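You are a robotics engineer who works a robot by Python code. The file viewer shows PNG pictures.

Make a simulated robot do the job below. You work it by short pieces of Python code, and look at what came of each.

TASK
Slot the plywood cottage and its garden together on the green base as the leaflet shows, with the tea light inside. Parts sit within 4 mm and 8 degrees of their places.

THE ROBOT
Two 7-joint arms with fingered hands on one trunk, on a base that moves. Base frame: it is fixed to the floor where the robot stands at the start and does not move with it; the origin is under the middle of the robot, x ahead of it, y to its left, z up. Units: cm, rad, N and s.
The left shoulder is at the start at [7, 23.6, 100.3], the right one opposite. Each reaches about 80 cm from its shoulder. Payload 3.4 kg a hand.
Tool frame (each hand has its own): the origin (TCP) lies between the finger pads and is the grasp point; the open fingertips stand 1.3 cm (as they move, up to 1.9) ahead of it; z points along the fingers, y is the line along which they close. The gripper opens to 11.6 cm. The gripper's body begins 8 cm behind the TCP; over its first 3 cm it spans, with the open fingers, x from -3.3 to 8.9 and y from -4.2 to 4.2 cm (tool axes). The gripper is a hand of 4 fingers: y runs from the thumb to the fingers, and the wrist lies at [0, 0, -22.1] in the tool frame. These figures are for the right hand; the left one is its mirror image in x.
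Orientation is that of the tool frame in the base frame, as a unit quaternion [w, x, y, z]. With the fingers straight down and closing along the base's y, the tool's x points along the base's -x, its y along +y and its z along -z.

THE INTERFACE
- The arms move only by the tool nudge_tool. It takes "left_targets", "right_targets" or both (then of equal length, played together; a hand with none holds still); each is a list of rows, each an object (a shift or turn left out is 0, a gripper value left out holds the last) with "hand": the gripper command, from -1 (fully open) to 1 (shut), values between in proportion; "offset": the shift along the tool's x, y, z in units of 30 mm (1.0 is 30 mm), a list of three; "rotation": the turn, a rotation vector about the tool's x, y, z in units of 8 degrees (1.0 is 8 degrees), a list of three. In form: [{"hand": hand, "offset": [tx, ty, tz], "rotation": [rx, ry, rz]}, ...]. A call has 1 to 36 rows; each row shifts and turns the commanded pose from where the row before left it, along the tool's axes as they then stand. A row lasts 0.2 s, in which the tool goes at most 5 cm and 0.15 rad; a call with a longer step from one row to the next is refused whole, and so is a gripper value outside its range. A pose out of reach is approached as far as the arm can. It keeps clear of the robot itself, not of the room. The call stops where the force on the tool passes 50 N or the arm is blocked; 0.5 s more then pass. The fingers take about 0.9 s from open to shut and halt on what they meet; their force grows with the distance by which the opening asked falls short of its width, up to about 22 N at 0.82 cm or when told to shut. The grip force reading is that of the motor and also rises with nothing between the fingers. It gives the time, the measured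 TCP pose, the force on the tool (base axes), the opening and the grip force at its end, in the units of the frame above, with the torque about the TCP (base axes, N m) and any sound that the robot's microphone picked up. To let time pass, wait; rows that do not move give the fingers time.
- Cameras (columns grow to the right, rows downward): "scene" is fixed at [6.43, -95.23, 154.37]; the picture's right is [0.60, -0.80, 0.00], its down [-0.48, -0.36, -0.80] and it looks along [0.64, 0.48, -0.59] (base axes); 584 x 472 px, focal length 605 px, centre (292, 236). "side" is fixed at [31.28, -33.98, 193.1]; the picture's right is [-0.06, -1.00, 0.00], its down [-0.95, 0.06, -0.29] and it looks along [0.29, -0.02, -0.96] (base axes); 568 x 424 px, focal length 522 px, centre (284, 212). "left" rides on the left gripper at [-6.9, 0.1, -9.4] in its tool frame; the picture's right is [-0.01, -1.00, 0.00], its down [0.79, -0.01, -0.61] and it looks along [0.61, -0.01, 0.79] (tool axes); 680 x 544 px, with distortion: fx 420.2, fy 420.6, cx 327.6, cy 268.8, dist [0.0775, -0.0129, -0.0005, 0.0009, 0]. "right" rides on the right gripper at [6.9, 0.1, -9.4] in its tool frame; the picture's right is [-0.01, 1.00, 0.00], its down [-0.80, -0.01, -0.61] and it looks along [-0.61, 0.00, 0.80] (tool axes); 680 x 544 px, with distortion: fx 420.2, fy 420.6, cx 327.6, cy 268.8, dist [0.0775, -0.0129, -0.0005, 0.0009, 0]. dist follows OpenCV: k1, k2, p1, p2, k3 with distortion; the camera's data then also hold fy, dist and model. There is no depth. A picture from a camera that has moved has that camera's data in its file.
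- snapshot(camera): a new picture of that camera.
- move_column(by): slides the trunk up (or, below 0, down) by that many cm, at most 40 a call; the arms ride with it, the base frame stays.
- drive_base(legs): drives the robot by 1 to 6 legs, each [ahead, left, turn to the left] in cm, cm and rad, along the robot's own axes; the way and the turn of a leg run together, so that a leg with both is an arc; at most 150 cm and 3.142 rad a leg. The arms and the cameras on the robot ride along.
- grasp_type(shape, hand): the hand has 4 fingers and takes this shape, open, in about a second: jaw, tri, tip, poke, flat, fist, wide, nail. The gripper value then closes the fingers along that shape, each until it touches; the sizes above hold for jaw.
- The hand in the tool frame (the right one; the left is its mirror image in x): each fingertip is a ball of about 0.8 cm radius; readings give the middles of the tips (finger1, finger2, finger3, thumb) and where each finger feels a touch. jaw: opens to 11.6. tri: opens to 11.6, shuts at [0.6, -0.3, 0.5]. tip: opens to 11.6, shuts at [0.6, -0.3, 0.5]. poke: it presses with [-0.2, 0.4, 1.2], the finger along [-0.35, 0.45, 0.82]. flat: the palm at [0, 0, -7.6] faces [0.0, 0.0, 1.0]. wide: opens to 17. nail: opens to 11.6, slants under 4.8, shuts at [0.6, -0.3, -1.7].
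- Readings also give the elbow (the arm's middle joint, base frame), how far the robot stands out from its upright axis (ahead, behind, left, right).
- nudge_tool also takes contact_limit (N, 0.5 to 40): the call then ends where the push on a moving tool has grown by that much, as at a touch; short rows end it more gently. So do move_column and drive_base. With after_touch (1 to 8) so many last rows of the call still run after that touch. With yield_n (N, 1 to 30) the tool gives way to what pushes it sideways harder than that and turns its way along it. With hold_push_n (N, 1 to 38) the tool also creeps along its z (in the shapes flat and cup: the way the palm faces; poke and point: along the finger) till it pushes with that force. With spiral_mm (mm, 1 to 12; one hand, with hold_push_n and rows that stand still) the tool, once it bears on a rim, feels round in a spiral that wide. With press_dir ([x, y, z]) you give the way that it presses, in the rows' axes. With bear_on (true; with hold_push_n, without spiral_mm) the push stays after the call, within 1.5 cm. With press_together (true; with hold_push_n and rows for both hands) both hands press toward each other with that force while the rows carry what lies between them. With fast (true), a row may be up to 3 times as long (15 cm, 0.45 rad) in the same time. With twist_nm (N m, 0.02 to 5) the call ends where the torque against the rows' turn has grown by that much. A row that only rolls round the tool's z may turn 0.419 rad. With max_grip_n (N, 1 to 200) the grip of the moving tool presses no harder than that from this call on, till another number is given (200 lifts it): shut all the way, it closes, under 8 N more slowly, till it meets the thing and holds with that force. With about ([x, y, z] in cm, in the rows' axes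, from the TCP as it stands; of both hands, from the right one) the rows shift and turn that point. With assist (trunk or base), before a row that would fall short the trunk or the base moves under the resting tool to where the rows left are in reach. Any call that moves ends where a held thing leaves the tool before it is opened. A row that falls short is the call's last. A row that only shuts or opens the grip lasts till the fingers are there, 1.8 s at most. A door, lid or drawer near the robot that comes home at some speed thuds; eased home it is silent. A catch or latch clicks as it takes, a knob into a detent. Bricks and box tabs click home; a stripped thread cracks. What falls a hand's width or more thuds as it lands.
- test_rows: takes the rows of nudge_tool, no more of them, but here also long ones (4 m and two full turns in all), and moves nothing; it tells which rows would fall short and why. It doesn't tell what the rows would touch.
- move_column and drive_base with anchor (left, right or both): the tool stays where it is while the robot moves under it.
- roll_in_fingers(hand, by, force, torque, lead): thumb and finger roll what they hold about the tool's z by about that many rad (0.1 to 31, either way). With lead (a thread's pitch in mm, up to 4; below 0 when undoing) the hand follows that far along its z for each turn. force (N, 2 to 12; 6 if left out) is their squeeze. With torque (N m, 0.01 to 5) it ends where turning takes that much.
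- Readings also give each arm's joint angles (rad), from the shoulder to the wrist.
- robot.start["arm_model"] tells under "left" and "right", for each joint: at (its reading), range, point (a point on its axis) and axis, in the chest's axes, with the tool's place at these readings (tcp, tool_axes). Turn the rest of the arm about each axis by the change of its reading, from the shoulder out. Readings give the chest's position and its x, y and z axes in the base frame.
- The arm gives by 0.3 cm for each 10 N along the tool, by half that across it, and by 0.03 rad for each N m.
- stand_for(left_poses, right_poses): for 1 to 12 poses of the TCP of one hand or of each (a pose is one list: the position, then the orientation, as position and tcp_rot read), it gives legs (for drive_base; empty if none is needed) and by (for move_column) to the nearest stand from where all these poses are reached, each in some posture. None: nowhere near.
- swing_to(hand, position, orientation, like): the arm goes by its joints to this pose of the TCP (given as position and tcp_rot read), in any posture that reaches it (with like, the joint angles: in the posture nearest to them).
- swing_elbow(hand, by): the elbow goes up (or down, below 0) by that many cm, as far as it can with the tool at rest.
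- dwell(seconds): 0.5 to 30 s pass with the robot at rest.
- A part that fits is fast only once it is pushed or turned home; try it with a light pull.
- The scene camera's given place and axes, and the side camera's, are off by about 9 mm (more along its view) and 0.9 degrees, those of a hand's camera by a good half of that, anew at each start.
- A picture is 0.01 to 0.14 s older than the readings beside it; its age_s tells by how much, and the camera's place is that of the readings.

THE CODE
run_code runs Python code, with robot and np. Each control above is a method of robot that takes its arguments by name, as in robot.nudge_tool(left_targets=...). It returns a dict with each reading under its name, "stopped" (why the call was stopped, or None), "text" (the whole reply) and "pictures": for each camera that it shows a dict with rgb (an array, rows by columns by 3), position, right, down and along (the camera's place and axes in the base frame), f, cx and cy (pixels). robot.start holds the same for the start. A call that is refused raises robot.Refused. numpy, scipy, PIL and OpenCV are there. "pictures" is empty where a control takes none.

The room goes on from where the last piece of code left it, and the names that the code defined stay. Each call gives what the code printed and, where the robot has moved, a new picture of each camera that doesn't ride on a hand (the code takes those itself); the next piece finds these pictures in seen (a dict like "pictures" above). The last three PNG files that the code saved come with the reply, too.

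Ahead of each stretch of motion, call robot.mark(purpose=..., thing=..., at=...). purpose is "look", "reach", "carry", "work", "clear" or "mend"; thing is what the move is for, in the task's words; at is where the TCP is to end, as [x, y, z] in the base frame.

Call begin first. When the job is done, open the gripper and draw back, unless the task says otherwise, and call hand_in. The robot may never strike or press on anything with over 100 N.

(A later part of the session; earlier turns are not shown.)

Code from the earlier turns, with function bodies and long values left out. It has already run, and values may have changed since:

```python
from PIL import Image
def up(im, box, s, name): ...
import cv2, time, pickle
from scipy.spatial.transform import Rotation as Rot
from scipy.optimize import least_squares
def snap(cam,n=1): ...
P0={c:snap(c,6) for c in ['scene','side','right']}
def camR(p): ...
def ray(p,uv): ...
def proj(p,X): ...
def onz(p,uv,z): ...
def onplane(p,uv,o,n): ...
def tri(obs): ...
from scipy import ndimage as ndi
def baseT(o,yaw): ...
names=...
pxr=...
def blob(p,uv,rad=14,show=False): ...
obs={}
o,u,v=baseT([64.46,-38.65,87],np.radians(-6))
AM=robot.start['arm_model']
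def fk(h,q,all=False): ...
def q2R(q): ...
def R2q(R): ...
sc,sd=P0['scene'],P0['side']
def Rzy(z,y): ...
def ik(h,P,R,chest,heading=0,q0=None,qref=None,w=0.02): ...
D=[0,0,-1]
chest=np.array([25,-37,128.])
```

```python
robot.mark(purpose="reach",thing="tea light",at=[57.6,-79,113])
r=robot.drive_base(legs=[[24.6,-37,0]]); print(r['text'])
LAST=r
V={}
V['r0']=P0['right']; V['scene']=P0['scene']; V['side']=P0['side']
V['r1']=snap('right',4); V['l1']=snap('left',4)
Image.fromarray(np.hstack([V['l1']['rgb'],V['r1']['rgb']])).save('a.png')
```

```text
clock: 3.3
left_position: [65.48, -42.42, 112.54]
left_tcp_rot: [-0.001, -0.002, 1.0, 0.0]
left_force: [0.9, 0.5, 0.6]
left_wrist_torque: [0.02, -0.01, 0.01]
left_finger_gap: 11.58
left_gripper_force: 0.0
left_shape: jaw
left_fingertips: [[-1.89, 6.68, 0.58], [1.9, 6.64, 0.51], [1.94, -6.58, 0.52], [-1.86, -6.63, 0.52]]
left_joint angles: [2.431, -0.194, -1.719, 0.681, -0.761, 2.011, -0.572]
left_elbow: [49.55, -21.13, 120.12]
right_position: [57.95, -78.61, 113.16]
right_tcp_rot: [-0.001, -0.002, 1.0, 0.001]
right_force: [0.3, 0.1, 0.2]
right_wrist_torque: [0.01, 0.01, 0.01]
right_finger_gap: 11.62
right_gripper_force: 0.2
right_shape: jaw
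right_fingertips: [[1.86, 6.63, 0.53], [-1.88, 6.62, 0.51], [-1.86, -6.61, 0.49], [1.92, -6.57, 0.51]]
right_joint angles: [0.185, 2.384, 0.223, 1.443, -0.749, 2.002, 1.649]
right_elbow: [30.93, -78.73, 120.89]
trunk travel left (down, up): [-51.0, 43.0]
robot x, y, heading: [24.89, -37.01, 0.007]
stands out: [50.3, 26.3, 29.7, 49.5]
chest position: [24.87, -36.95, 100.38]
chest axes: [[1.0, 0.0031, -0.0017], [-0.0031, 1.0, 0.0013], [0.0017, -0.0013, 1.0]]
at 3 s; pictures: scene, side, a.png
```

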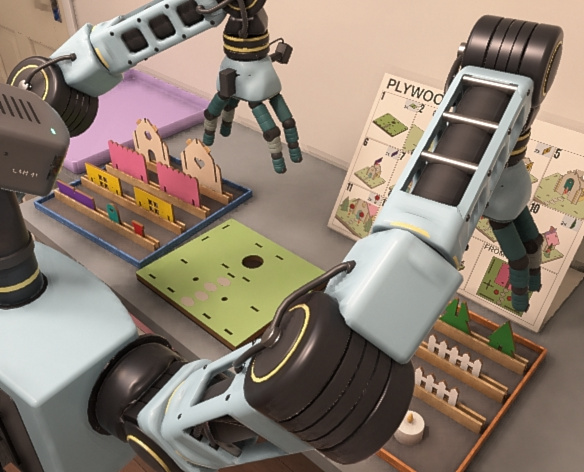

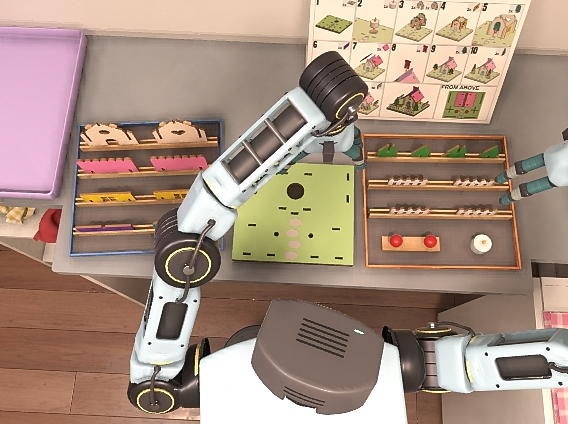

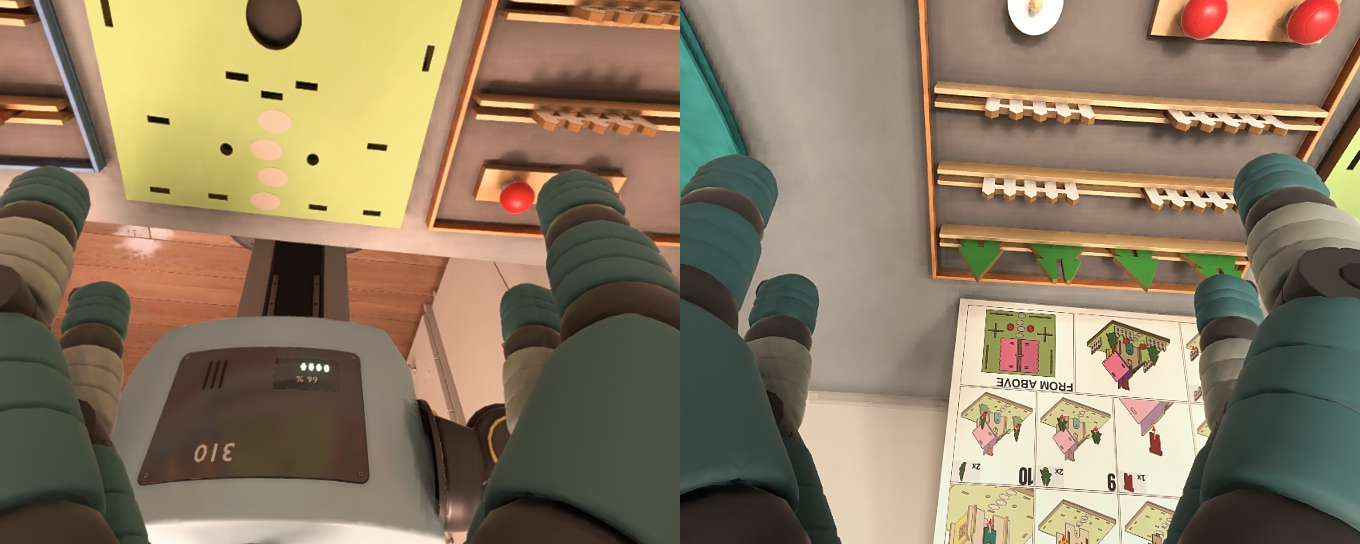

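```python
V['r1']=snap('right',10)
i=Image.fromarray(V['r1']['rgb']).crop((250,290,530,544)).rotate(180); i.resize((i.width*5,i.height*5),Image.LANCZOS).save('a.png')
i=Image.fromarray(V['r1']['rgb']).crop((240,0,680,300)).rotate(180); i.resize((i.width*3,i.height*3),Image.LANCZOS).save('b.png')
V['scene1']=snap('scene',6)
up(V['scene1']['rgb'],(20,100,260,270),6,'c.png')
```

```text
at 3 s; pictures: a.png, b.png, c.png
```

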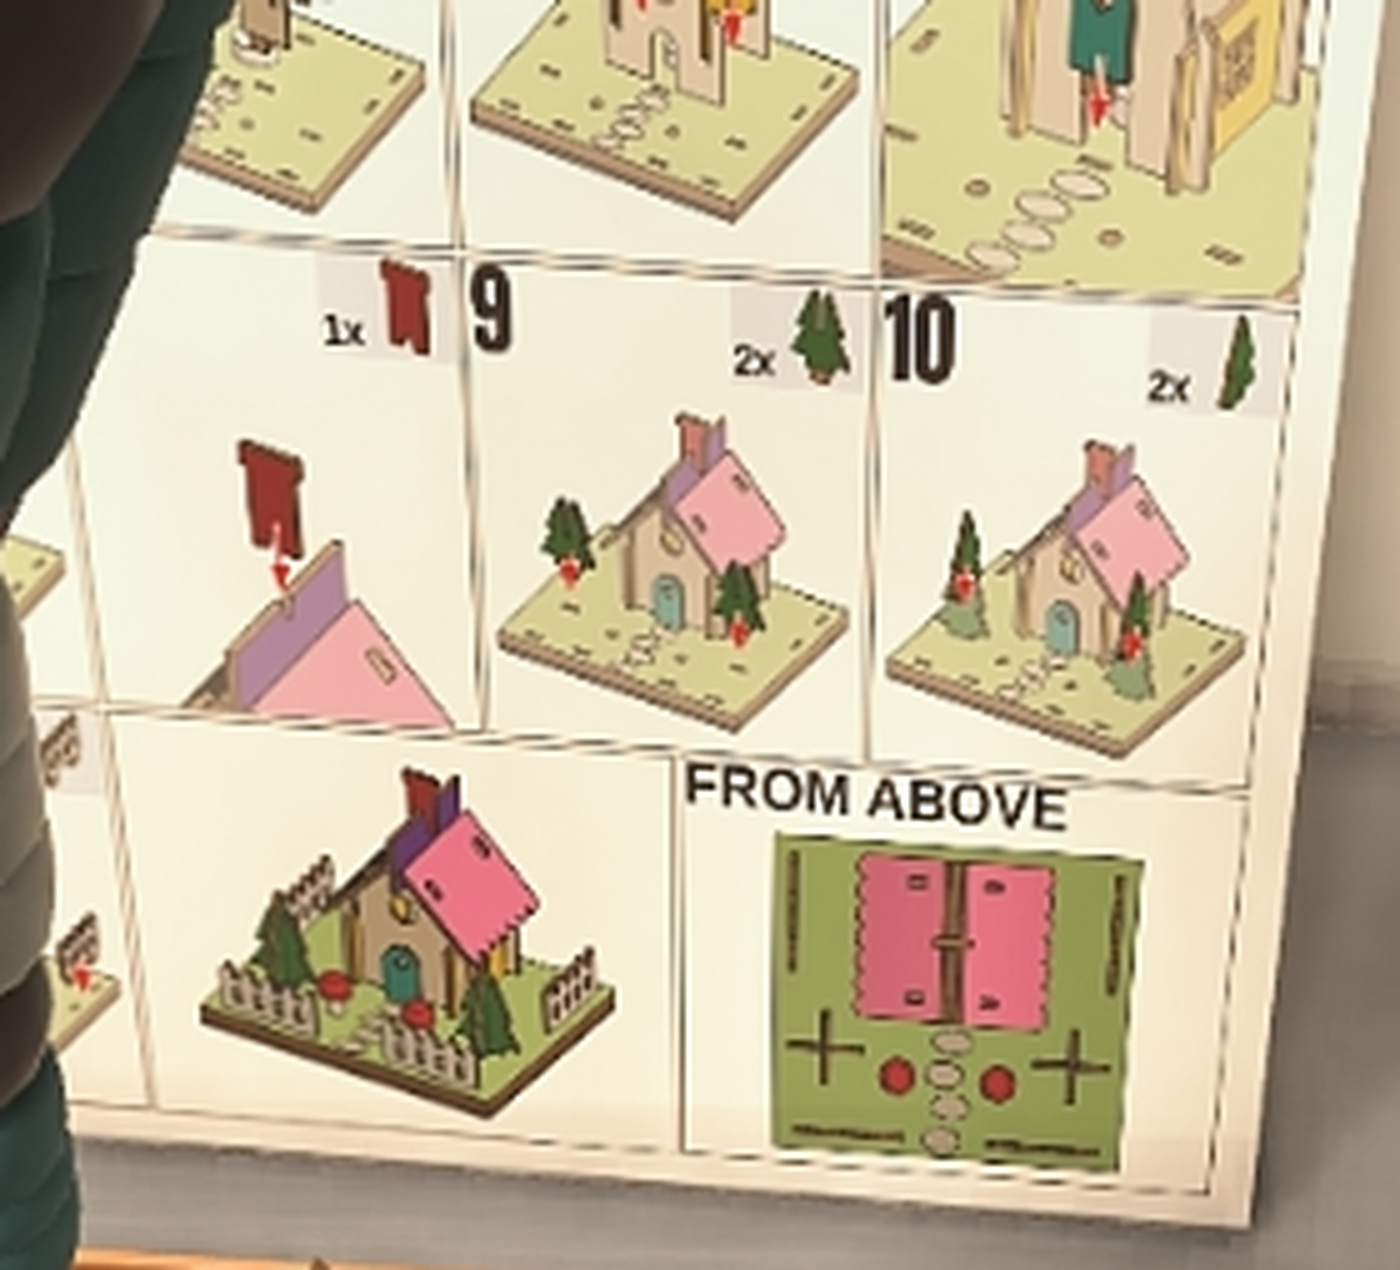

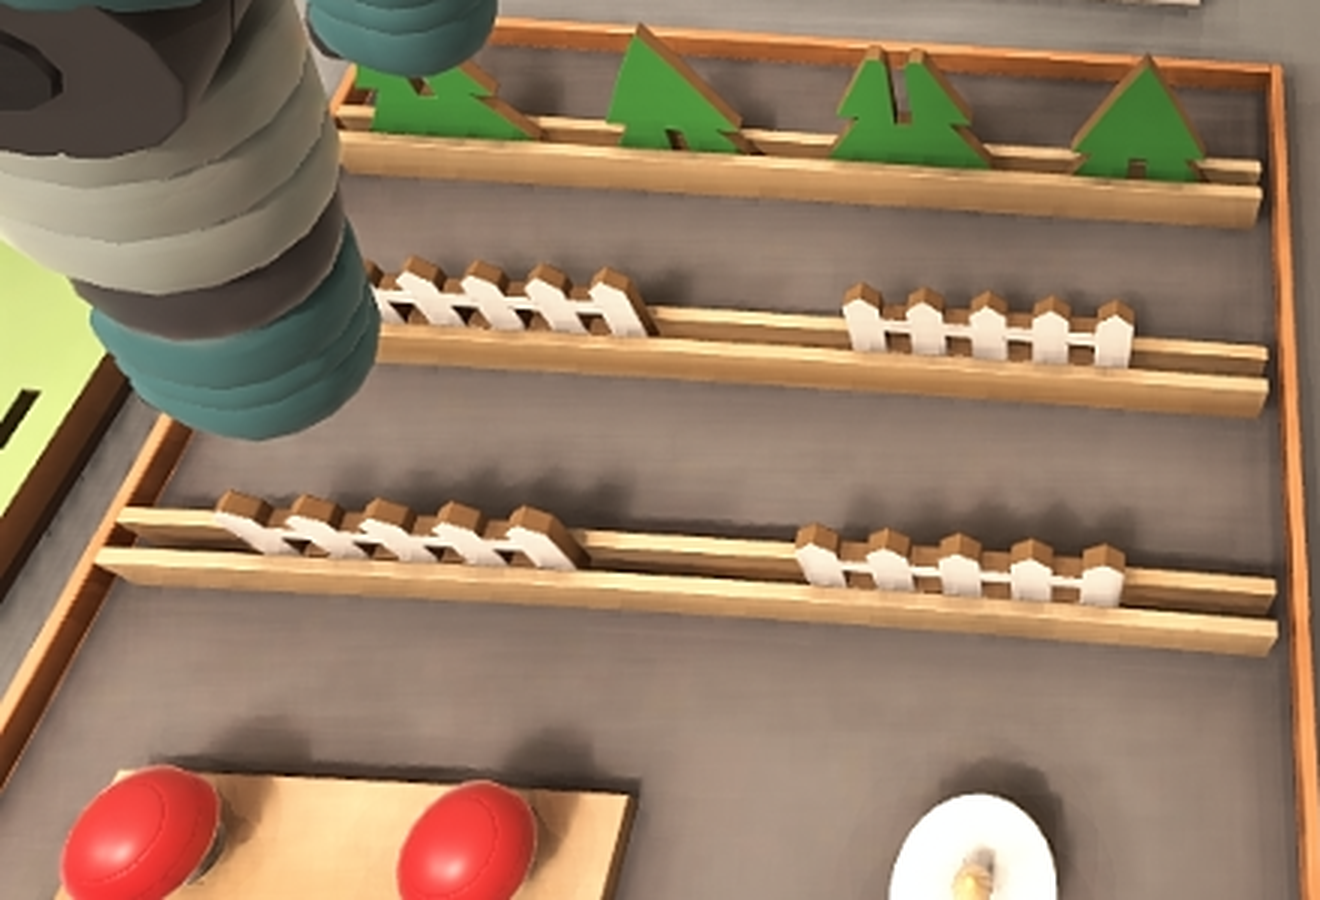

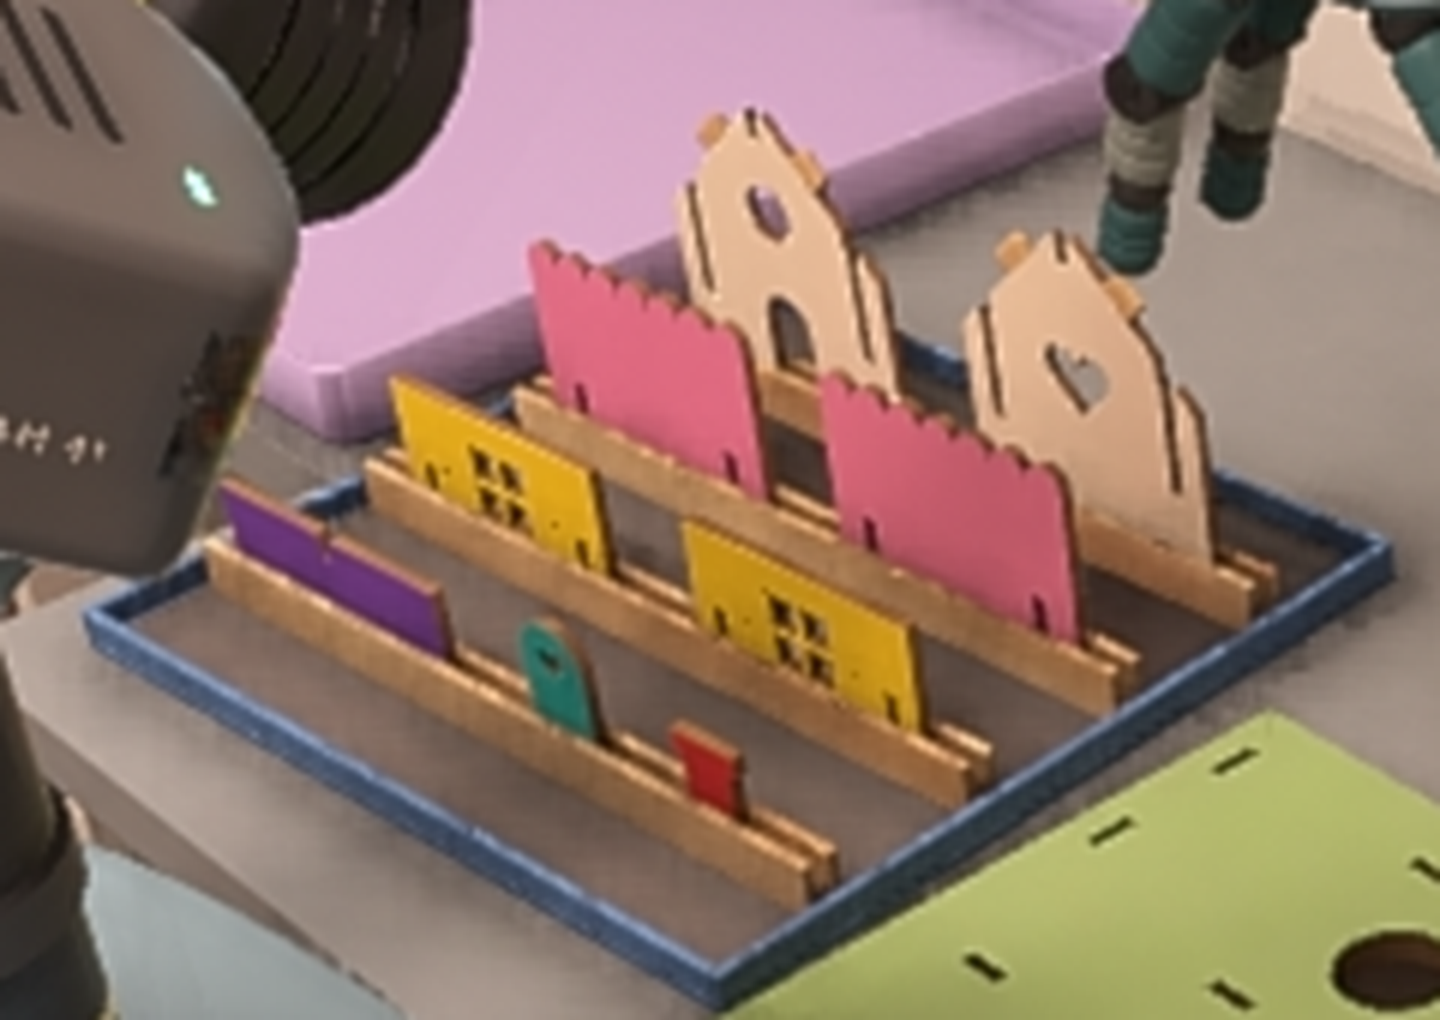

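```python
r=robot.move_column(by=20,anchor='both'); print(r['text']); LAST=r
V['r2']=snap('right',4); V['l2']=snap('left',4)
```

```text
clock: 6.8
left_position: [65.58, -42.53, 112.45]
left_tcp_rot: [-0.001, -0.002, 1.0, 0.001]
left_force: [0.0, 0.0, 0.3]
left_wrist_torque: [0.01, 0.02, -0.03]
left_finger_gap: 11.58
left_gripper_force: 0.0
left_shape: jaw
left_fingertips: [[-1.89, 6.68, 0.58], [1.9, 6.64, 0.51], [1.94, -6.58, 0.52], [-1.86, -6.63, 0.52]]
left_joint angles: [2.239, 0.061, -1.862, 1.464, -0.878, 1.447, -0.314]
left_elbow: [53.71, -14.2, 136.89]
right_position: [57.94, -78.54, 113.07]
right_tcp_rot: [-0.001, -0.002, 1.0, 0.001]
right_force: [-0.5, 0.2, -0.5]
right_wrist_torque: [0.0, -0.02, 0.02]
right_finger_gap: 11.62
right_gripper_force: 0.0
right_shape: jaw
right_fingertips: [[1.86, 6.63, 0.53], [-1.88, 6.62, 0.51], [-1.86, -6.61, 0.49], [1.92, -6.57, 0.51]]
right_joint angles: [0.52, 2.094, -0.29, 2.051, -1.04, 1.602, 1.847]
right_elbow: [27.85, -84.51, 133.0]
trunk travel left (down, up): [-71.0, 23.0]
robot x, y, heading: [24.89, -37.01, 0.007]
stands out: [50.3, 26.3, 29.6, 55.1]
chest position: [25.04, -37.0, 120.24]
chest axes: [[1.0, 0.0031, -0.0019], [-0.0031, 1.0, 0.0017], [0.0019, -0.0017, 1.0]]
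at 7 s; pictures: scene, side
```

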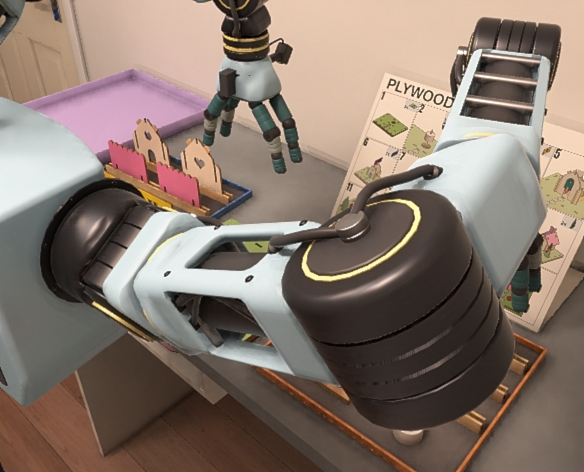

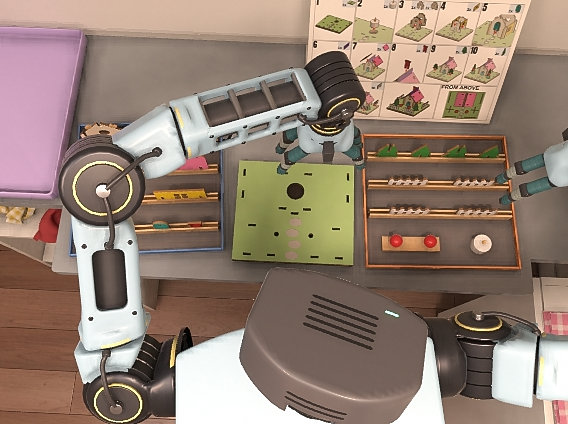

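```python
for k in V: V[k].setdefault('cam',k)
CAL={c:np.zeros(6) for c in ['left','right','scene','side']}
def applyc(p,c,d=None):
    R=camR(p); U,_,Vt=np.linalg.svd(R); R=U@Vt
    pos=np.array(p['position'])+R@c[3:]; R2=R@Rot.from_rotvec(c[:3]).as_matrix()
    if d is not None:
        pos=pos+d[3:]; R2=Rot.from_rotvec(d[:3]).as_matrix()@R2
    o=dict(p); o['position']=pos; o['right'],o['down'],o['along']=R2.T; return o
DV={}
def cv(p):
    if isinstance(p,str): return applyc(V[p],CAL[V[p]['cam']],DV.get(p))
    return applyc(p,CAL[p['cam']])
# layout
LAY=np.array([9.7,4.6,-9.7, 9.0,-3.45, 3.65,-5.15, -0.42, 2.63,0.6,8.68, 11.37,3.4,8.4, 4.64])
def layout(L):
    a,b,c,d,e,f,g,h,i,j,k,l,m,n,o=L
    return np.array([(-a,c),(-b,c),(b,c),(a,c),(-d,e),(d,e),(-f,g),(f,g),(0,h),(-i,j),(i,j),(-i,k),(i,k),(-l,m),(-l,n),(l,m),(l,n),(0,o)])
BP=np.array([64.46,-38.65,86.9,np.radians(-6.2)])
def B(u,v,w=0,bp=None):
    bp=BP if bp is None else bp
    o,uu,vv=baseT(bp[:3],bp[3]); return o+np.multiply.outer(u,uu)+np.multiply.outer(v,vv)+np.multiply.outer(w,[0,0,1.])
def toB(X):
    o,uu,vv=baseT(BP[:3],BP[3]); X=np.array(X)-o; return np.stack([X@uu,X@vv,X[...,2]],-1)
OB={}  # view -> {feature: uv}
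OB['r0']={n:q for n,q in zip(names,obs['right'])}; OB['scene']={n:q for n,q in zip(names,obs['scene'])}; OB['side']={n:q for n,q in zip(names,obs['side'])}
def detect(k,skip=(),tol=14):
    p=cv(k); Lx=layout(LAY); X=B(Lx[:,0],Lx[:,1],0*Lx[:,0]); q=proj(p,X); out={}
    im=p['rgb'].astype(float); H,W=im.shape[:2]
    for n,x,a in zip(names,X,q):
        if n in skip or n=='tea' or (x-p['position'])@p['along']<5: continue
        s=p['f']/((x-p['position'])@p['along']); rad=int(1.25*s+tol/2+3)
        u,v=int(round(a[0])),int(round(a[1]))
        if not(5<u<W-5 and 5<v<H-5): continue
        u0,v0=max(u-rad,0),max(v-rad,0); sub=im[v0:v+rad+1,u0:u+rad+1]; g=sub[...,1]
        green=(sub[...,1]>sub[...,2]+25)&(sub[...,1]>sub[...,0]-6)&(g>110)
        if green.mean()<0.4: continue
        bg=np.median(g[green]); lab,nn=ndi.label(g<bg*0.62,np.ones((3,3)))
        best=None
        for j in range(1,nn+1):
            m=lab==j
            if m[0].any() or m[-1].any() or m[:,0].any() or m[:,-1].any() or m.sum()<0.12*s*s*0.5: continue
            ring=ndi.binary_dilation(m,iterations=4)&~ndi.binary_dilation(m,iterations=2)
            if green[ring].mean()<0.8: continue
            bg2=np.median(g[ring]); md=ndi.binary_dilation(m,iterations=2); core=ndi.binary_erosion(m)
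            if core.sum()>4:
                idx=ndi.distance_transform_edt(~core,return_distances=False,return_indices=True); lo=g[idx[0],idx[1]]
            else: lo=g[m].min()
            w=np.clip((bg2-g)/(bg2-lo),0,1)*md; w[core]=1; w[w<0.08]=0
            yy,xx=np.mgrid[:g.shape[0],:g.shape[1]]; c=np.array([u0+(w*xx).sum()/w.sum(),v0+(w*yy).sum()/w.sum()])
            dd=np.linalg.norm(c-a)
            if dd<tol and (best is None or dd<best[0]): best=(dd,c)
        if best: out[n]=best[1]
    OB[k]=out; return out
PTS={}  # free points
def BA(verbose=True,sp=0.04,sr=0.001):
    global LAY,BP
    cams=list(CAL); hv=[k for k in OB if V[k]['cam'] in('left','right')]; pn=list(PTS)
    x0=np.r_[np.concatenate([CAL[c] for c in cams]),LAY,BP,np.concatenate([DV.get(k,np.zeros(6)) for k in hv]),np.concatenate([PTS[n] for n in pn]) if pn else []]
    def un(x):
        cal={c:x[6*i:6*i+6] for i,c in enumerate(cams)}; i=24; L=x[i:i+15]; bp=x[i+15:i+19]; i+=19
        dv={k:x[i+6*j:i+6*j+6] for j,k in enumerate(hv)}; i+=6*len(hv); pts={n:x[i+3*j:i+3*j+3] for j,n in enumerate(pn)}
        return cal,L,bp,dv,pts
    def res(x,rep=False):
        cal,L,bp,dv,pts=un(x); Lx=layout(L); X=dict(zip(names,B(Lx[:,0],Lx[:,1],0*Lx[:,0],bp))); X.update(pts); out=[]
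        for k,ob in OB.items():
            ns=[n for n in ob if n!='tea' or V[k]['cam'] in('scene','side')]
            if not ns: continue
            p=applyc(V[k],cal[V[k]['cam']],dv.get(k)); e=proj(p,[X[n] for n in ns])-np.array([ob[n] for n in ns])
            sg=np.array([0.3 if n in names else 0.7 for n in ns])[:,None]
            if rep: print(k,len(ns),'rms %.2f'%np.sqrt((e**2).mean()),'max',ns[np.abs(e).max(1).argmax()],np.round(np.abs(e).max(),1), dv[k]*[1000,1000,1000,10,10,10] if k in dv else '')
            out.append((e/sg).ravel())
        for c in cams:
            s=1 if c in('scene','side') else 0.6
            out.append(cal[c]/np.r_[[0.011*s]*3,0.6*s,0.6*s,0.9*s])
        for k in hv: out.append(dv[k]/np.r_[[sr]*3,[sp]*3])
        out.append([(L[2]+9.7)/0.01])
        return np.concatenate(out)
    s=least_squares(res,x0,loss='soft_l1',f_scale=2.5,x_scale='jac')
    cal,LAY,BP,dv,pts=un(s.x); CAL.update(cal); DV.update(dv); PTS.update(pts)
    if verbose:
        res(s.x,True); C=np.sqrt(np.diag(np.linalg.pinv(s.jac.T@s.jac))); sc_,sL,sb,_,_=un(C)
        for c in cams: print(c,np.r_[np.degrees(CAL[c][:3]),CAL[c][3:]],'+-',np.r_[np.degrees(sc_[c][:3]),sc_[c][3:]])
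        print('BP',BP[:3],np.degrees(BP[3]),'+-',sb[:3],np.degrees(sb[3])); print('LAY',LAY)
for k in ['l1','l2','r0']: print(k,list(detect(k)))
BA()
```

```text
l1 []
l2 []
r0 ['ff1', 'ff2', 'ff3', 'ff4', 'treeL', 'treeR', 'mushL', 'mushR', 'door', 'gfL', 'gfR', 'gbL', 'gbR', 'sfL1', 'sfL2', 'sfR1', 'sfR2']
r0 17 rms 0.04 max treeL 0.1 [-0.16  0.1   0.04  0.01 -0.01 -0.01]
scene 18 rms 0.05 max sfR2 0.1 
side 18 rms 0.07 max ff4 0.2 
left [0. 0. 0. 0. 0. 0.] +- [0.38 0.38 0.38 0.36 0.36 0.54]
right [ 0.25 -0.26 -0.33 -0.08  0.01  0.16] +- [0.19 0.21 0.24 0.32 0.31 0.47]
scene [ 0.12 -0.18  0.12 -0.26  0.06  0.76] +- [0.14 0.28 0.22 0.46 0.39 0.65]
side [ 0.17  0.34  0.17  0.13  0.04 -1.02] +- [0.34 0.29 0.29 0.5  0.52 0.71]
BP [ 63.99 -38.9   87.56] -6.352438428544242 +- [0.55 0.4  0.67] 0.2909340314385153
LAY [ 9.6   4.54 -9.7   8.9  -3.44  3.63 -5.16 -0.42  2.62  0.6   8.68 11.32  3.42  8.45  4.62]
at 7 s; pictures: none, as the robot has not moved
```

```python
def draw(p,X,name,box=None,s=2,col=(255,0,0),lines=None):
    im=Image.fromarray(p['rgb']); 
    if box is None: box=(0,0,im.width,im.height)
    im=im.crop(box); im=np.array(im.resize((int(im.width*s),int(im.height*s)),Image.BICUBIC))
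    T=lambda q:((q+0.5-np.array(box[:2]))*s-0.5)
    if X is not None:
        for q in T(proj(p,X)): cv2.circle(im,(int(q[0]*16),int(q[1]*16)),40,col,-1,cv2.LINE_AA,4)
    for L in (lines or []):
        c=col
        if isinstance(L,tuple): L,c=L
        q=T(proj(p,L)); cv2.polylines(im,[np.round(q*16).astype(np.int32)],False,c,1,cv2.LINE_AA,4)
    if name: Image.fromarray(im).save(name)
    return im
Lx=layout(LAY); draw(cv('l2'),B(Lx[:,0],Lx[:,1],0*Lx[:,0]),'a.png',(0,0,680,300))
print(V['l2']['rgb'][100,200],V['l2']['rgb'][95,271],V['r0']['rgb'][300,300])
```

```text
[163 152  81] [23 12  4] [231 242 153]
at 7 s; pictures: a.png
```

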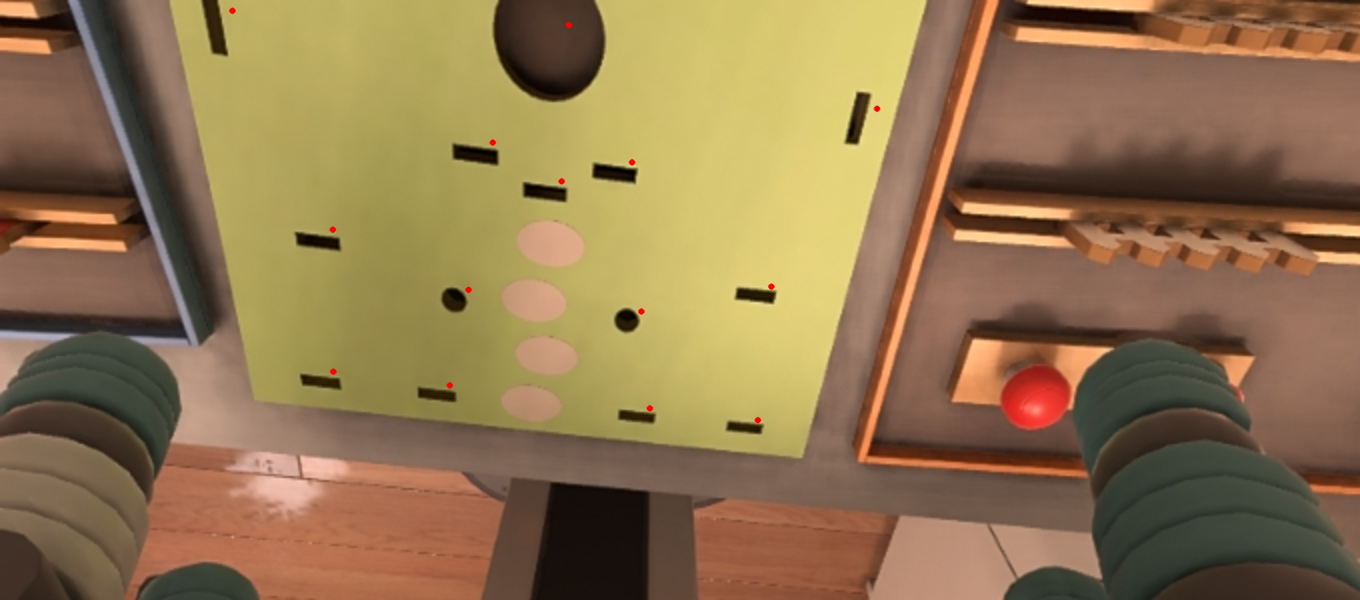

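```python
def isgreen(sub): return (sub[...,1]>sub[...,2]*1.3)&(sub[...,1]>sub[...,0]*0.87)&(sub[...,1]>70)
def detect(k,skip=(),tol=14):
    p=cv(k); Lx=layout(LAY); X=B(Lx[:,0],Lx[:,1],0*Lx[:,0]); q=proj(p,X); out={}
    im=p['rgb'].astype(float); H,W=im.shape[:2]
    for n,x,a in zip(names,X,q):
        if n in skip or n=='tea' or (x-p['position'])@p['along']<5: continue
        s=p['f']/((x-p['position'])@p['along']); rad=int(1.25*s+tol/2+3)
        u,v=int(round(a[0])),int(round(a[1]))
        if not(5<u<W-5 and 5<v<H-5): continue
        u0,v0=max(u-rad,0),max(v-rad,0); sub=im[v0:v+rad+1,u0:u+rad+1]; g=sub[...,1]
        green=isgreen(sub)
        if green.mean()<0.4: continue
        bg=np.median(g[green]); lab,nn=ndi.label(g<bg*0.66,np.ones((3,3)))
        best=None
        for j in range(1,nn+1):
            m=lab==j
            if m[0].any() or m[-1].any() or m[:,0].any() or m[:,-1].any() or m.sum()<0.12*s*s*0.5: continue
            ring=ndi.binary_dilation(m,iterations=4)&~ndi.binary_dilation(m,iterations=2)
            if green[ring].mean()<0.85: continue
            bg2=np.median(g[ring]); md=ndi.binary_dilation(m,iterations=2); core=ndi.binary_erosion(m)
            if core.sum()>4:
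                idx=ndi.distance_transform_edt(~core,return_distances=False,return_indices=True); lo=g[idx[0],idx[1]]
            else: lo=g[m].min()
            w=np.clip((bg2-g)/(bg2-lo),0,1)*md; w[core]=1; w[w<0.08]=0
            yy,xx=np.mgrid[:g.shape[0],:g.shape[1]]; c=np.array([u0+(w*xx).sum()/w.sum(),v0+(w*yy).sum()/w.sum()])
            dd=np.linalg.norm(c-a)
            if dd<tol and (best is None or dd<best[0]): best=(dd,c)
        if best: out[n]=best[1]
    OB[k]=out; return out
EXTRA=[]
def BA(verbose=True,sp=0.04,sr=0.001):
    global LAY,BP
    cams=list(CAL); hv=[k for k in OB if V[k]['cam'] in('left','right')]; pn=list(PTS)
    x0=np.r_[np.concatenate([CAL[c] for c in cams]),LAY,BP,np.concatenate([DV.get(k,np.zeros(6)) for k in hv]),np.concatenate([PTS[n] for n in pn]) if pn else []]
    def un(x):
        cal={c:x[6*i:6*i+6] for i,c in enumerate(cams)}; i=24; L=x[i:i+15]; bp=x[i+15:i+19]; i+=19
        dv={k:x[i+6*j:i+6*j+6] for j,k in enumerate(hv)}; i+=6*len(hv); pts={n:x[i+3*j:i+3*j+3] for j,n in enumerate(pn)}
        return cal,L,bp,dv,pts
    def res(x,rep=False):
        cal,L,bp,dv,pts=un(x); Lx=layout(L); X=dict(zip(names,B(Lx[:,0],Lx[:,1],0*Lx[:,0],bp))); X.update(pts); out=[]
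        for k,ob in OB.items():
            ns=[n for n in ob if n!='tea' or V[k]['cam'] in('scene','side')]
            if not ns: continue
            p=applyc(V[k],cal[V[k]['cam']],dv.get(k)); e=proj(p,[X[n] for n in ns])-np.array([ob[n] for n in ns])
            sg=np.array([0.2 if n in names else 0.6 for n in ns])[:,None]
            if rep: print(k,len(ns),'rms %.2f'%np.sqrt((e**2).mean()),'max',ns[np.abs(e).max(1).argmax()],np.round(np.abs(e).max(),1), dv[k]*[1000,1000,1000,10,10,10] if k in dv else '')
            out.append((e/sg).ravel())
        for c in cams:
            s=1 if c in('scene','side') else 0.6
            out.append(cal[c]/np.r_[[0.011*s]*3,0.6*s,0.6*s,0.9*s])
        for k in hv: out.append(dv[k]/np.r_[[sr]*3,[sp]*3])
        for f in EXTRA: out.append(np.ravel(f(cal,L,bp,dv,pts)))
        return np.concatenate(out)
    s=least_squares(res,x0,loss='soft_l1',f_scale=2.5,x_scale='jac')
    cal,LAY,BP,dv,pts=un(s.x); CAL.update(cal); DV.update(dv); PTS.update(pts)
    if verbose:
        res(s.x,True); C=np.sqrt(np.diag(np.linalg.pinv(s.jac.T@s.jac))); sc_,sL,sb,_,_=un(C)
        for c in cams: print(c,np.r_[np.degrees(CAL[c][:3]),CAL[c][3:]],'+-',np.r_[np.degrees(sc_[c][:3]),sc_[c][3:]])
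        print('BP',BP[:3],np.degrees(BP[3]),'+-',sb[:3],np.degrees(sb[3])); print('LAY',LAY,'+-',sL[0])
for k in ['l1','l2']: print(k,list(detect(k,tol=16)))
BA()
for nm,a,b,c in [('flame',(240+680/4,240+705/4),(60+1272/3,100+425/3),(356,5)),('mush1',(240+247/4,240+435/4),(60+1008/3,100+423/3),(633,20)),('mush2',(240+404/4,240+535/4),(60+1111/3,100+424/3),(524,17)),
   ('treeB1',(240+711/4,240+146/4),(60+1100/3,100+134/3),(466.5,291)),('treeB2',(240+1075/4,240+325/4),(60+1313/3,100+137/3),(297,280))]:
    print(nm,tri([(cv('scene'),a),(cv('side'),b),(cv('r1'),c)]))
```

```text
l1 ['ff1', 'ff2', 'ff3', 'ff4', 'treeL', 'treeR', 'mushL', 'mushR', 'door', 'gfL', 'gfR', 'sfR1']
l2 ['ff1', 'ff2', 'ff3', 'ff4', 'treeL', 'treeR', 'mushL', 'mushR', 'door', 'gfL', 'gfR', 'sfR1']
r0 17 rms 0.05 max treeL 0.1 [-0.15  0.08  0.13 -0.    0.02 -0.  ]
scene 18 rms 0.05 max sfR2 0.1 
side 18 rms 0.08 max ff4 0.3 
l1 12 rms 0.06 max ff3 0.1 [-0.15  0.22 -0.33 -0.07 -0.02  0.  ]
l2 12 rms 0.06 max treeR 0.1 [ 0.17 -0.21  0.27  0.08 -0.02 -0.01]
left [-0.01 -0.13  0.07  0.35 -0.11 -0.06] +- [0.18 0.16 0.18 0.27 0.32 0.3 ]
right [ 0.21 -0.12 -0.56  0.13 -0.01  0.04] +- [0.11 0.15 0.18 0.25 0.28 0.3 ]
scene [ 0.14 -0.36 -0.07 -0.4  -0.15  0.99] +- [0.1  0.2  0.15 0.37 0.32 0.59]
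side [ 0.21  0.21 -0.1   0.03  0.28 -1.01] +- [0.26 0.23 0.22 0.45 0.49 0.64]
BP [ 63.4  -38.49  87.78] -6.062722262551535 +- [0.28 0.27 0.39] 0.21707781338361795
LAY [ 9.56  4.53 -9.29  8.86 -3.05  3.62 -4.76 -0.03  2.61  0.98  9.05 11.28  3.82  8.83  5.  ] +- 0.07445478901286186
flame (array([ 54.26, -76.94,  89.96]), [array([-1.4, -0.3]), array([0.1, 0.1]), array([-2.3,  1.7])])
mush1 (array([ 55.49, -59.01,  89.75]), [array([-1.2, -0.4]), array([0.4, 0.2]), array([-2.7,  2.1])])
mush2 (array([ 55.04, -66.01,  89.76]), [array([-1.2, -0.6]), array([0.1, 0. ]), array([-2.9,  0.8])])
treeB1 (array([ 74.62, -66.79,  94.25]), [array([-1.4, -0.5]), array([-0. ,  0.1]), array([-2.7,  0.7])])
treeB2 (array([ 73.59, -81.48,  94.18]), [array([-1.4, -0.2]), array([-0.5,  0.1]), array([-3.2,  1.1])])
at 7 s; pictures: none, as the robot has not moved
```

```python
EXTRA.append(lambda cal,L,bp,dv,pts:[(L[14]-5)/0.001])
def pose(h,r=None):
    r=LAST if r is None else r
    return np.array(r[h+'_position'],float),q2R(r[h+'_tcp_rot'])
def gv(gap): return float(np.clip(1-2*gap/11.6,-1,1))
GRIP={'left':-1.0,'right':-1.0}
def mkpath(P,R,wps,v=20,w=0.68,blend=3.0,acc=3):
    # wps: list of (pos,R,grip or None). returns list of (pos,R,grip) per row
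    pts=[(P,R)]+[(np.array(a[0],float),a[1]) for a in wps]
    dp=[P];dr=[R];seg=[0.]
    for k,((p0,r0),(p1,r1)) in enumerate(zip(pts[:-1],pts[1:])):
        rv=Rot.from_matrix(r0.T@r1).as_rotvec(); T=max(np.linalg.norm(p1-p0)/v,np.linalg.norm(rv)/w,1e-3); n=max(int(T/0.01),1)
        for i in range(1,n+1): dp.append(p0+(p1-p0)*i/n); dr.append(r0@Rot.from_rotvec(rv*i/n).as_matrix()); seg.append(k+i/n)
    dp=np.array(dp); dr=np.array(dr); seg=np.array(seg); N=len(dp)
    hw=min(int(blend/v/0.01),N-1)
    if len(wps)>1 and hw>1:
        def sm(a):
            e=np.concatenate([2*a[0]-a[hw:0:-1],a,2*a[-1]-a[-2:-hw-2:-1]]); return ndi.uniform_filter1d(e,2*hw+1,axis=0)[hw:-hw]
        dp=sm(dp); d2=sm(dr); U,_,Vt=np.linalg.svd(d2); dr=U@Vt; dr[-1]=pts[-1][1]; dp[-1]=pts[-1][0]
    T=(N-1)*0.01; n=max(int(np.ceil(T/0.2+acc-1)),1); 
    sp=np.minimum(np.minimum(np.arange(1,n+1),np.arange(n,0,-1)),acc).astype(float); s=np.cumsum(sp)/sp.sum()*(N-1)
    out=[]
    for x in s:
        i=min(int(x),N-2); f=x-i; p=dp[i]*(1-f)+dp[i+1]*f; M=dr[i]*(1-f)+dr[i+1]*f; U,_,Vt=np.linalg.svd(M)
        out.append([p,U@Vt,seg[i]*(1-f)+seg[i+1]*f])
    return out
def rows_for(h,wps,start=None,**kw):
    P,R=pose(h) if start is None else start
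    path=mkpath(P,R,wps,**kw); g=[GRIP[h]]
    for a in wps: g.append(g[-1] if len(a)<3 or a[2] is None else a[2])
    chg=max(g)-min(g)>1e-6; rows=[]
    for p,r,s in path:
        row={'offset':[float(x) for x in R.T@(p-P)/3],'rotation':[float(x) for x in np.degrees(Rot.from_matrix(R.T@r).as_rotvec())/8]}
        if chg:
            k=min(int(s-1e-9),len(g)-2); row['hand']=float(g[k+1])
        rows.append(row); P,R=p,r
    return rows,g[-1]
def brief(r,hs=('left','right')):
    s='t=%.1f stopped=%s'%(r['clock'],r['stopped'])
    for h in hs:
        s+='\n %s P=%s q=%s F=%s Tq=%s gap=%s gf=%s J=%s'%(h,r[h+'_position'],r[h+'_tcp_rot'],r[h+'_force'],r[h+'_wrist_torque'],r[h+'_finger_gap'],r[h+'_gripper_force'],np.round(r[h+'_joint angles'],2))
    known=('position','tcp_rot','force','wrist_torque','finger_gap','gripper_force','shape','fingertips','joint angles','elbow')
    for k,v in r.items():
        if k in('text','pictures','clock','stopped','trunk travel left (down, up)','robot x, y, heading','stands out','chest position','chest axes'): continue
        if any(k==h+'_'+x for h in('left','right') for x in known): continue
        s+='\n  %s: %s'%(k,v)
    print(s)
def nudge(quiet=False,**kw):
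    global LAST
    r=robot.nudge_tool(**kw); LAST=r
    for h in('left','right'):
        for row in kw.get(h+'_targets') or []:
            if 'hand' in row: GRIP[h]=row['hand']
    if not quiet: brief(r,[h for h in('left','right') if kw.get(h+'_targets')])
    return r
def go(left=None,right=None,test=False,opts={},**kw):
    rs={}
    for h,w in(('left',left),('right',right)):
        if w: rs[h+'_targets']=rows_for(h,w,**kw)[0]
    n=max(len(x) for x in rs.values())
    for k in rs: rs[k]=rs[k]+[{'offset':[0,0,0]} for _ in range(n-len(rs[k]))]
    if test:
        for_test={k:x[:36] for k,x in rs.items()}; print(n,robot.test_rows(**for_test)['text']); return
    for i in range(0,n,36):
        r=nudge(quiet=i+36<n,**{k:x[i:i+36] for k,x in rs.items()},**opts)
        if r['stopped']: print('STOPPED',r['stopped']); break
    for h,w in(('left',left),('right',right)):
        if w:
            P,R=pose(h); print('  err',h,P-np.array(w[-1][0]),np.degrees(Rot.from_matrix(R@w[-1][1].T).as_rotvec()))
    return r
def Ryaw(deg):  # fingers down, tool y at this heading (deg from +x)
    a=np.radians(deg); return Rzy([0,0,-1],[np.cos(a),np.sin(a),0])
Lw=[((63,-19,106),Ryaw(174))]; Rw=[((54.3,-77,97),Ryaw(174),gv(7))]
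go(left=Lw,right=Rw,test=True)
robot.mark(purpose="reach",thing="tea light",at=[54.3,-77,97])
r=go(left=Lw,right=Rw); print(r['pictures'].keys()); print(r['right_fingertips'])
V['r3']=snap('right',4); V['l3']=snap('left',4)
Image.fromarray(np.hstack([V['l3']['rgb'],V['r3']['rgb']])).save('a.png')
```

```text
13 every row is in reach
left fingertips at the last pose, as now bent (base frame): [[56.5, -16.3, 105.6], [56.2, -20.1, 105.6], [69.3, -21.5, 105.6], [69.7, -17.7, 105.6]]
right fingertips at the last pose, as now bent (base frame): [[47.5, -78.2, 96.6], [47.9, -74.5, 96.6], [61.0, -75.8, 96.6], [60.6, -79.6, 96.6]]
t=10.7 stopped=None
 left P=[62.71, -18.94, 106.16] q=[-0.002, -0.667, 0.745, -0.001] F=[0.1, -0.4, 0.6] Tq=[0.01, -0.02, 0.02] gap=11.58 gf=0.0 J=[ 2.42  0.86 -2.22  2.15 -1.1   1.34  0.96]
 right P=[54.22, -77.05, 97.31] q=[0.001, -0.67, 0.742, 0.001] F=[-0.1, 0.3, -0.8] Tq=[-0.01, 0.01, -0.01] gap=6.94 gf=0.0 J=[ 0.68  2.05 -0.89  2.35 -1.4   1.21  0.51]
  left joints allow a turn about the tool's z of: [4.014, -2.094]
  right joints allow a turn about the tool's z of: [2.443, -3.491]
  err left [-0.29  0.06  0.16] [-0.24  0.09 -0.32]
  err right [-0.08 -0.05  0.31] [ 0.16 -0.01  0.16]
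dict_keys([])
[[1.9, 4.13, 0.48], [-1.89, 4.16, 0.6], [-1.9, -4.22, 0.53], [1.87, -4.32, 0.52]]
at 11 s; pictures: scene, side, a.png
```

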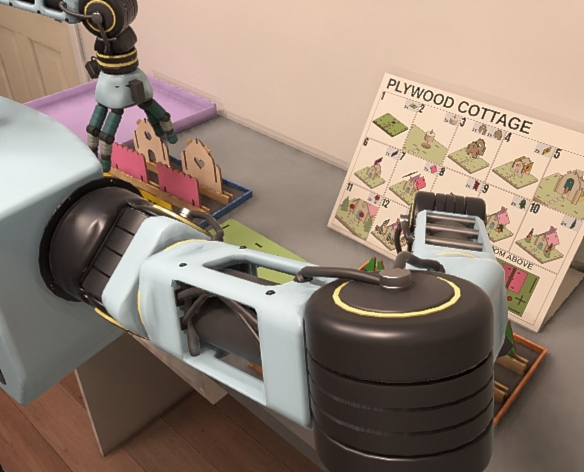

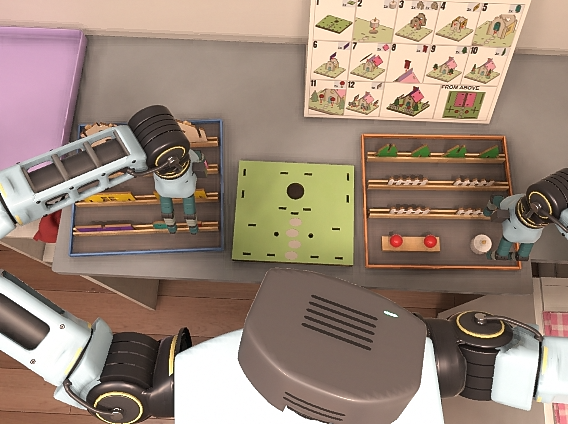

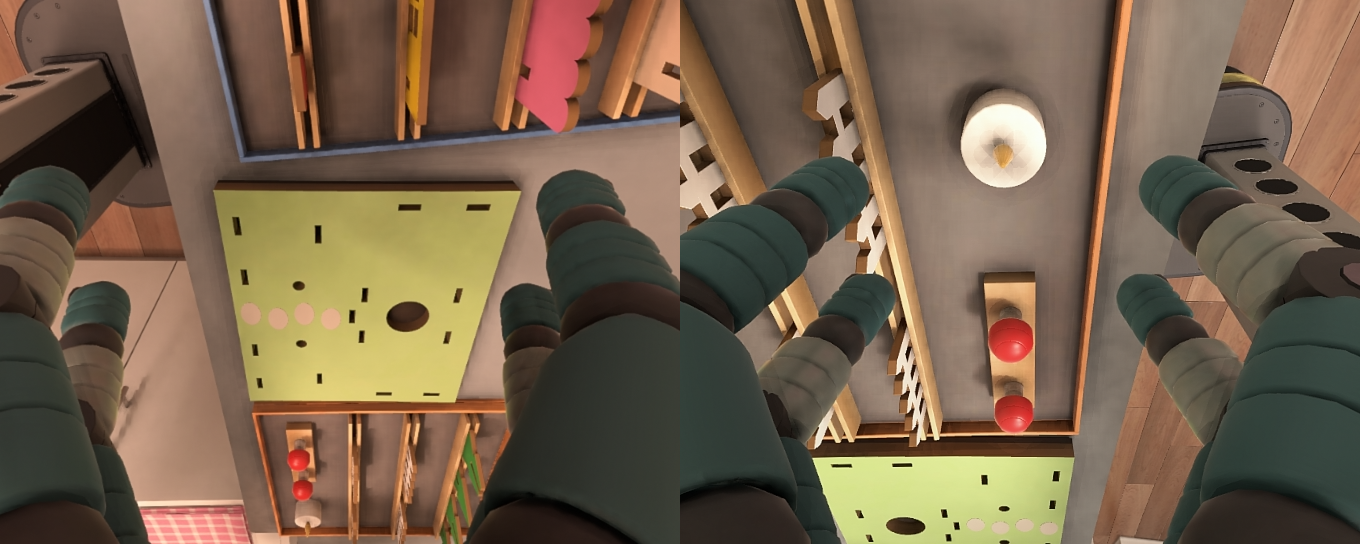

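```python
for k in ['l3','r3']: print(k,list(detect(k,tol=14)))
BA()
# mounts
for k,rr,h in [('r0',robot.start,'right'),('l3',LAST,'left'),('r3',LAST,'right')]:
    P,R=pose(h,rr); print(k,R.T@(V[k]['position']-P)); print(np.round(R.T@camR(V[k]),4).tolist())
up(V['r3']['rgb'],(240,60,420,450),3,'a.png')
up(V['l3']['rgb'],(240,400,400,544),5,'b.png')
up(V['r1']['rgb'],(300,0,680,70),3,'c.png')
```

```text
l3 ['ff1', 'ff2', 'ff3', 'ff4', 'treeL', 'treeR', 'mushL', 'mushR', 'door', 'gfL', 'gfR', 'gbL', 'gbR', 'sfL1', 'sfL2', 'sfR1', 'sfR2']
r3 ['ff3', 'ff4', 'treeR', 'mushR', 'door', 'gfL', 'gfR', 'gbL', 'gbR', 'sfR1', 'sfR2']
r0 17 rms 0.05 max treeL 0.1 [-0.16 -0.24  0.19  0.15  0.1   0.05]
scene 18 rms 0.05 max sfR2 0.1 
side 18 rms 0.08 max ff4 0.3 
l1 12 rms 0.08 max sfR1 0.2 [-0.01  0.32 -0.88 -0.14 -0.07 -0.04]
l2 12 rms 0.08 max gfR 0.2 [ 0.3  -0.09 -0.28  0.01 -0.07 -0.05]
l3 17 rms 0.10 max gbL 0.2 [ 0.17 -0.33  1.12 -0.09  0.14  0.09]
r3 11 rms 0.07 max sfR1 0.2 [-0.32  0.04 -0.12  0.07 -0.12 -0.04]
left [-0.06 -0.09  0.23  0.39 -0.01  0.  ] +- [0.07 0.12 0.12 0.08 0.18 0.23]
right [ 0.22 -0.2  -0.42  0.1   0.23  0.23] +- [0.06 0.11 0.12 0.11 0.2  0.24]
scene [ 0.14 -0.22  0.03 -0.65 -0.27  1.71] +- [0.1  0.15 0.12 0.25 0.28 0.3 ]
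side [ 0.23  0.27  0.06  0.09  0.23 -0.22] +- [0.23 0.22 0.16 0.43 0.45 0.37]
BP [ 63.31 -38.64  88.14] -6.232697419238971 +- [0.06 0.04 0.29] 0.15090317929384683
LAY [ 9.47  4.48 -9.14  8.77 -2.97  3.59 -4.66  0.02  2.59  1.02  9.01 11.17  3.82  8.79  5.  ] +- 0.02604686868729963
r0 [ 7.1   0.04 -9.47]
[[-0.0091, -0.7954, -0.6062], [1.0, -0.0072, -0.0056], [0.0001, -0.6062, 0.7954]]
l3 [-6.91 -0.08 -9.49]
[[-0.0104, 0.7958, 0.6055], [-0.9999, -0.0096, -0.0045], [0.0023, -0.6055, 0.7958]]
r3 [ 6.83  0.15 -9.48]
[[-0.0081, -0.7969, -0.604], [0.9999, -0.0068, -0.0045], [-0.0004, -0.6041, 0.797]]
at 11 s; pictures: a.png, b.png, c.png
```

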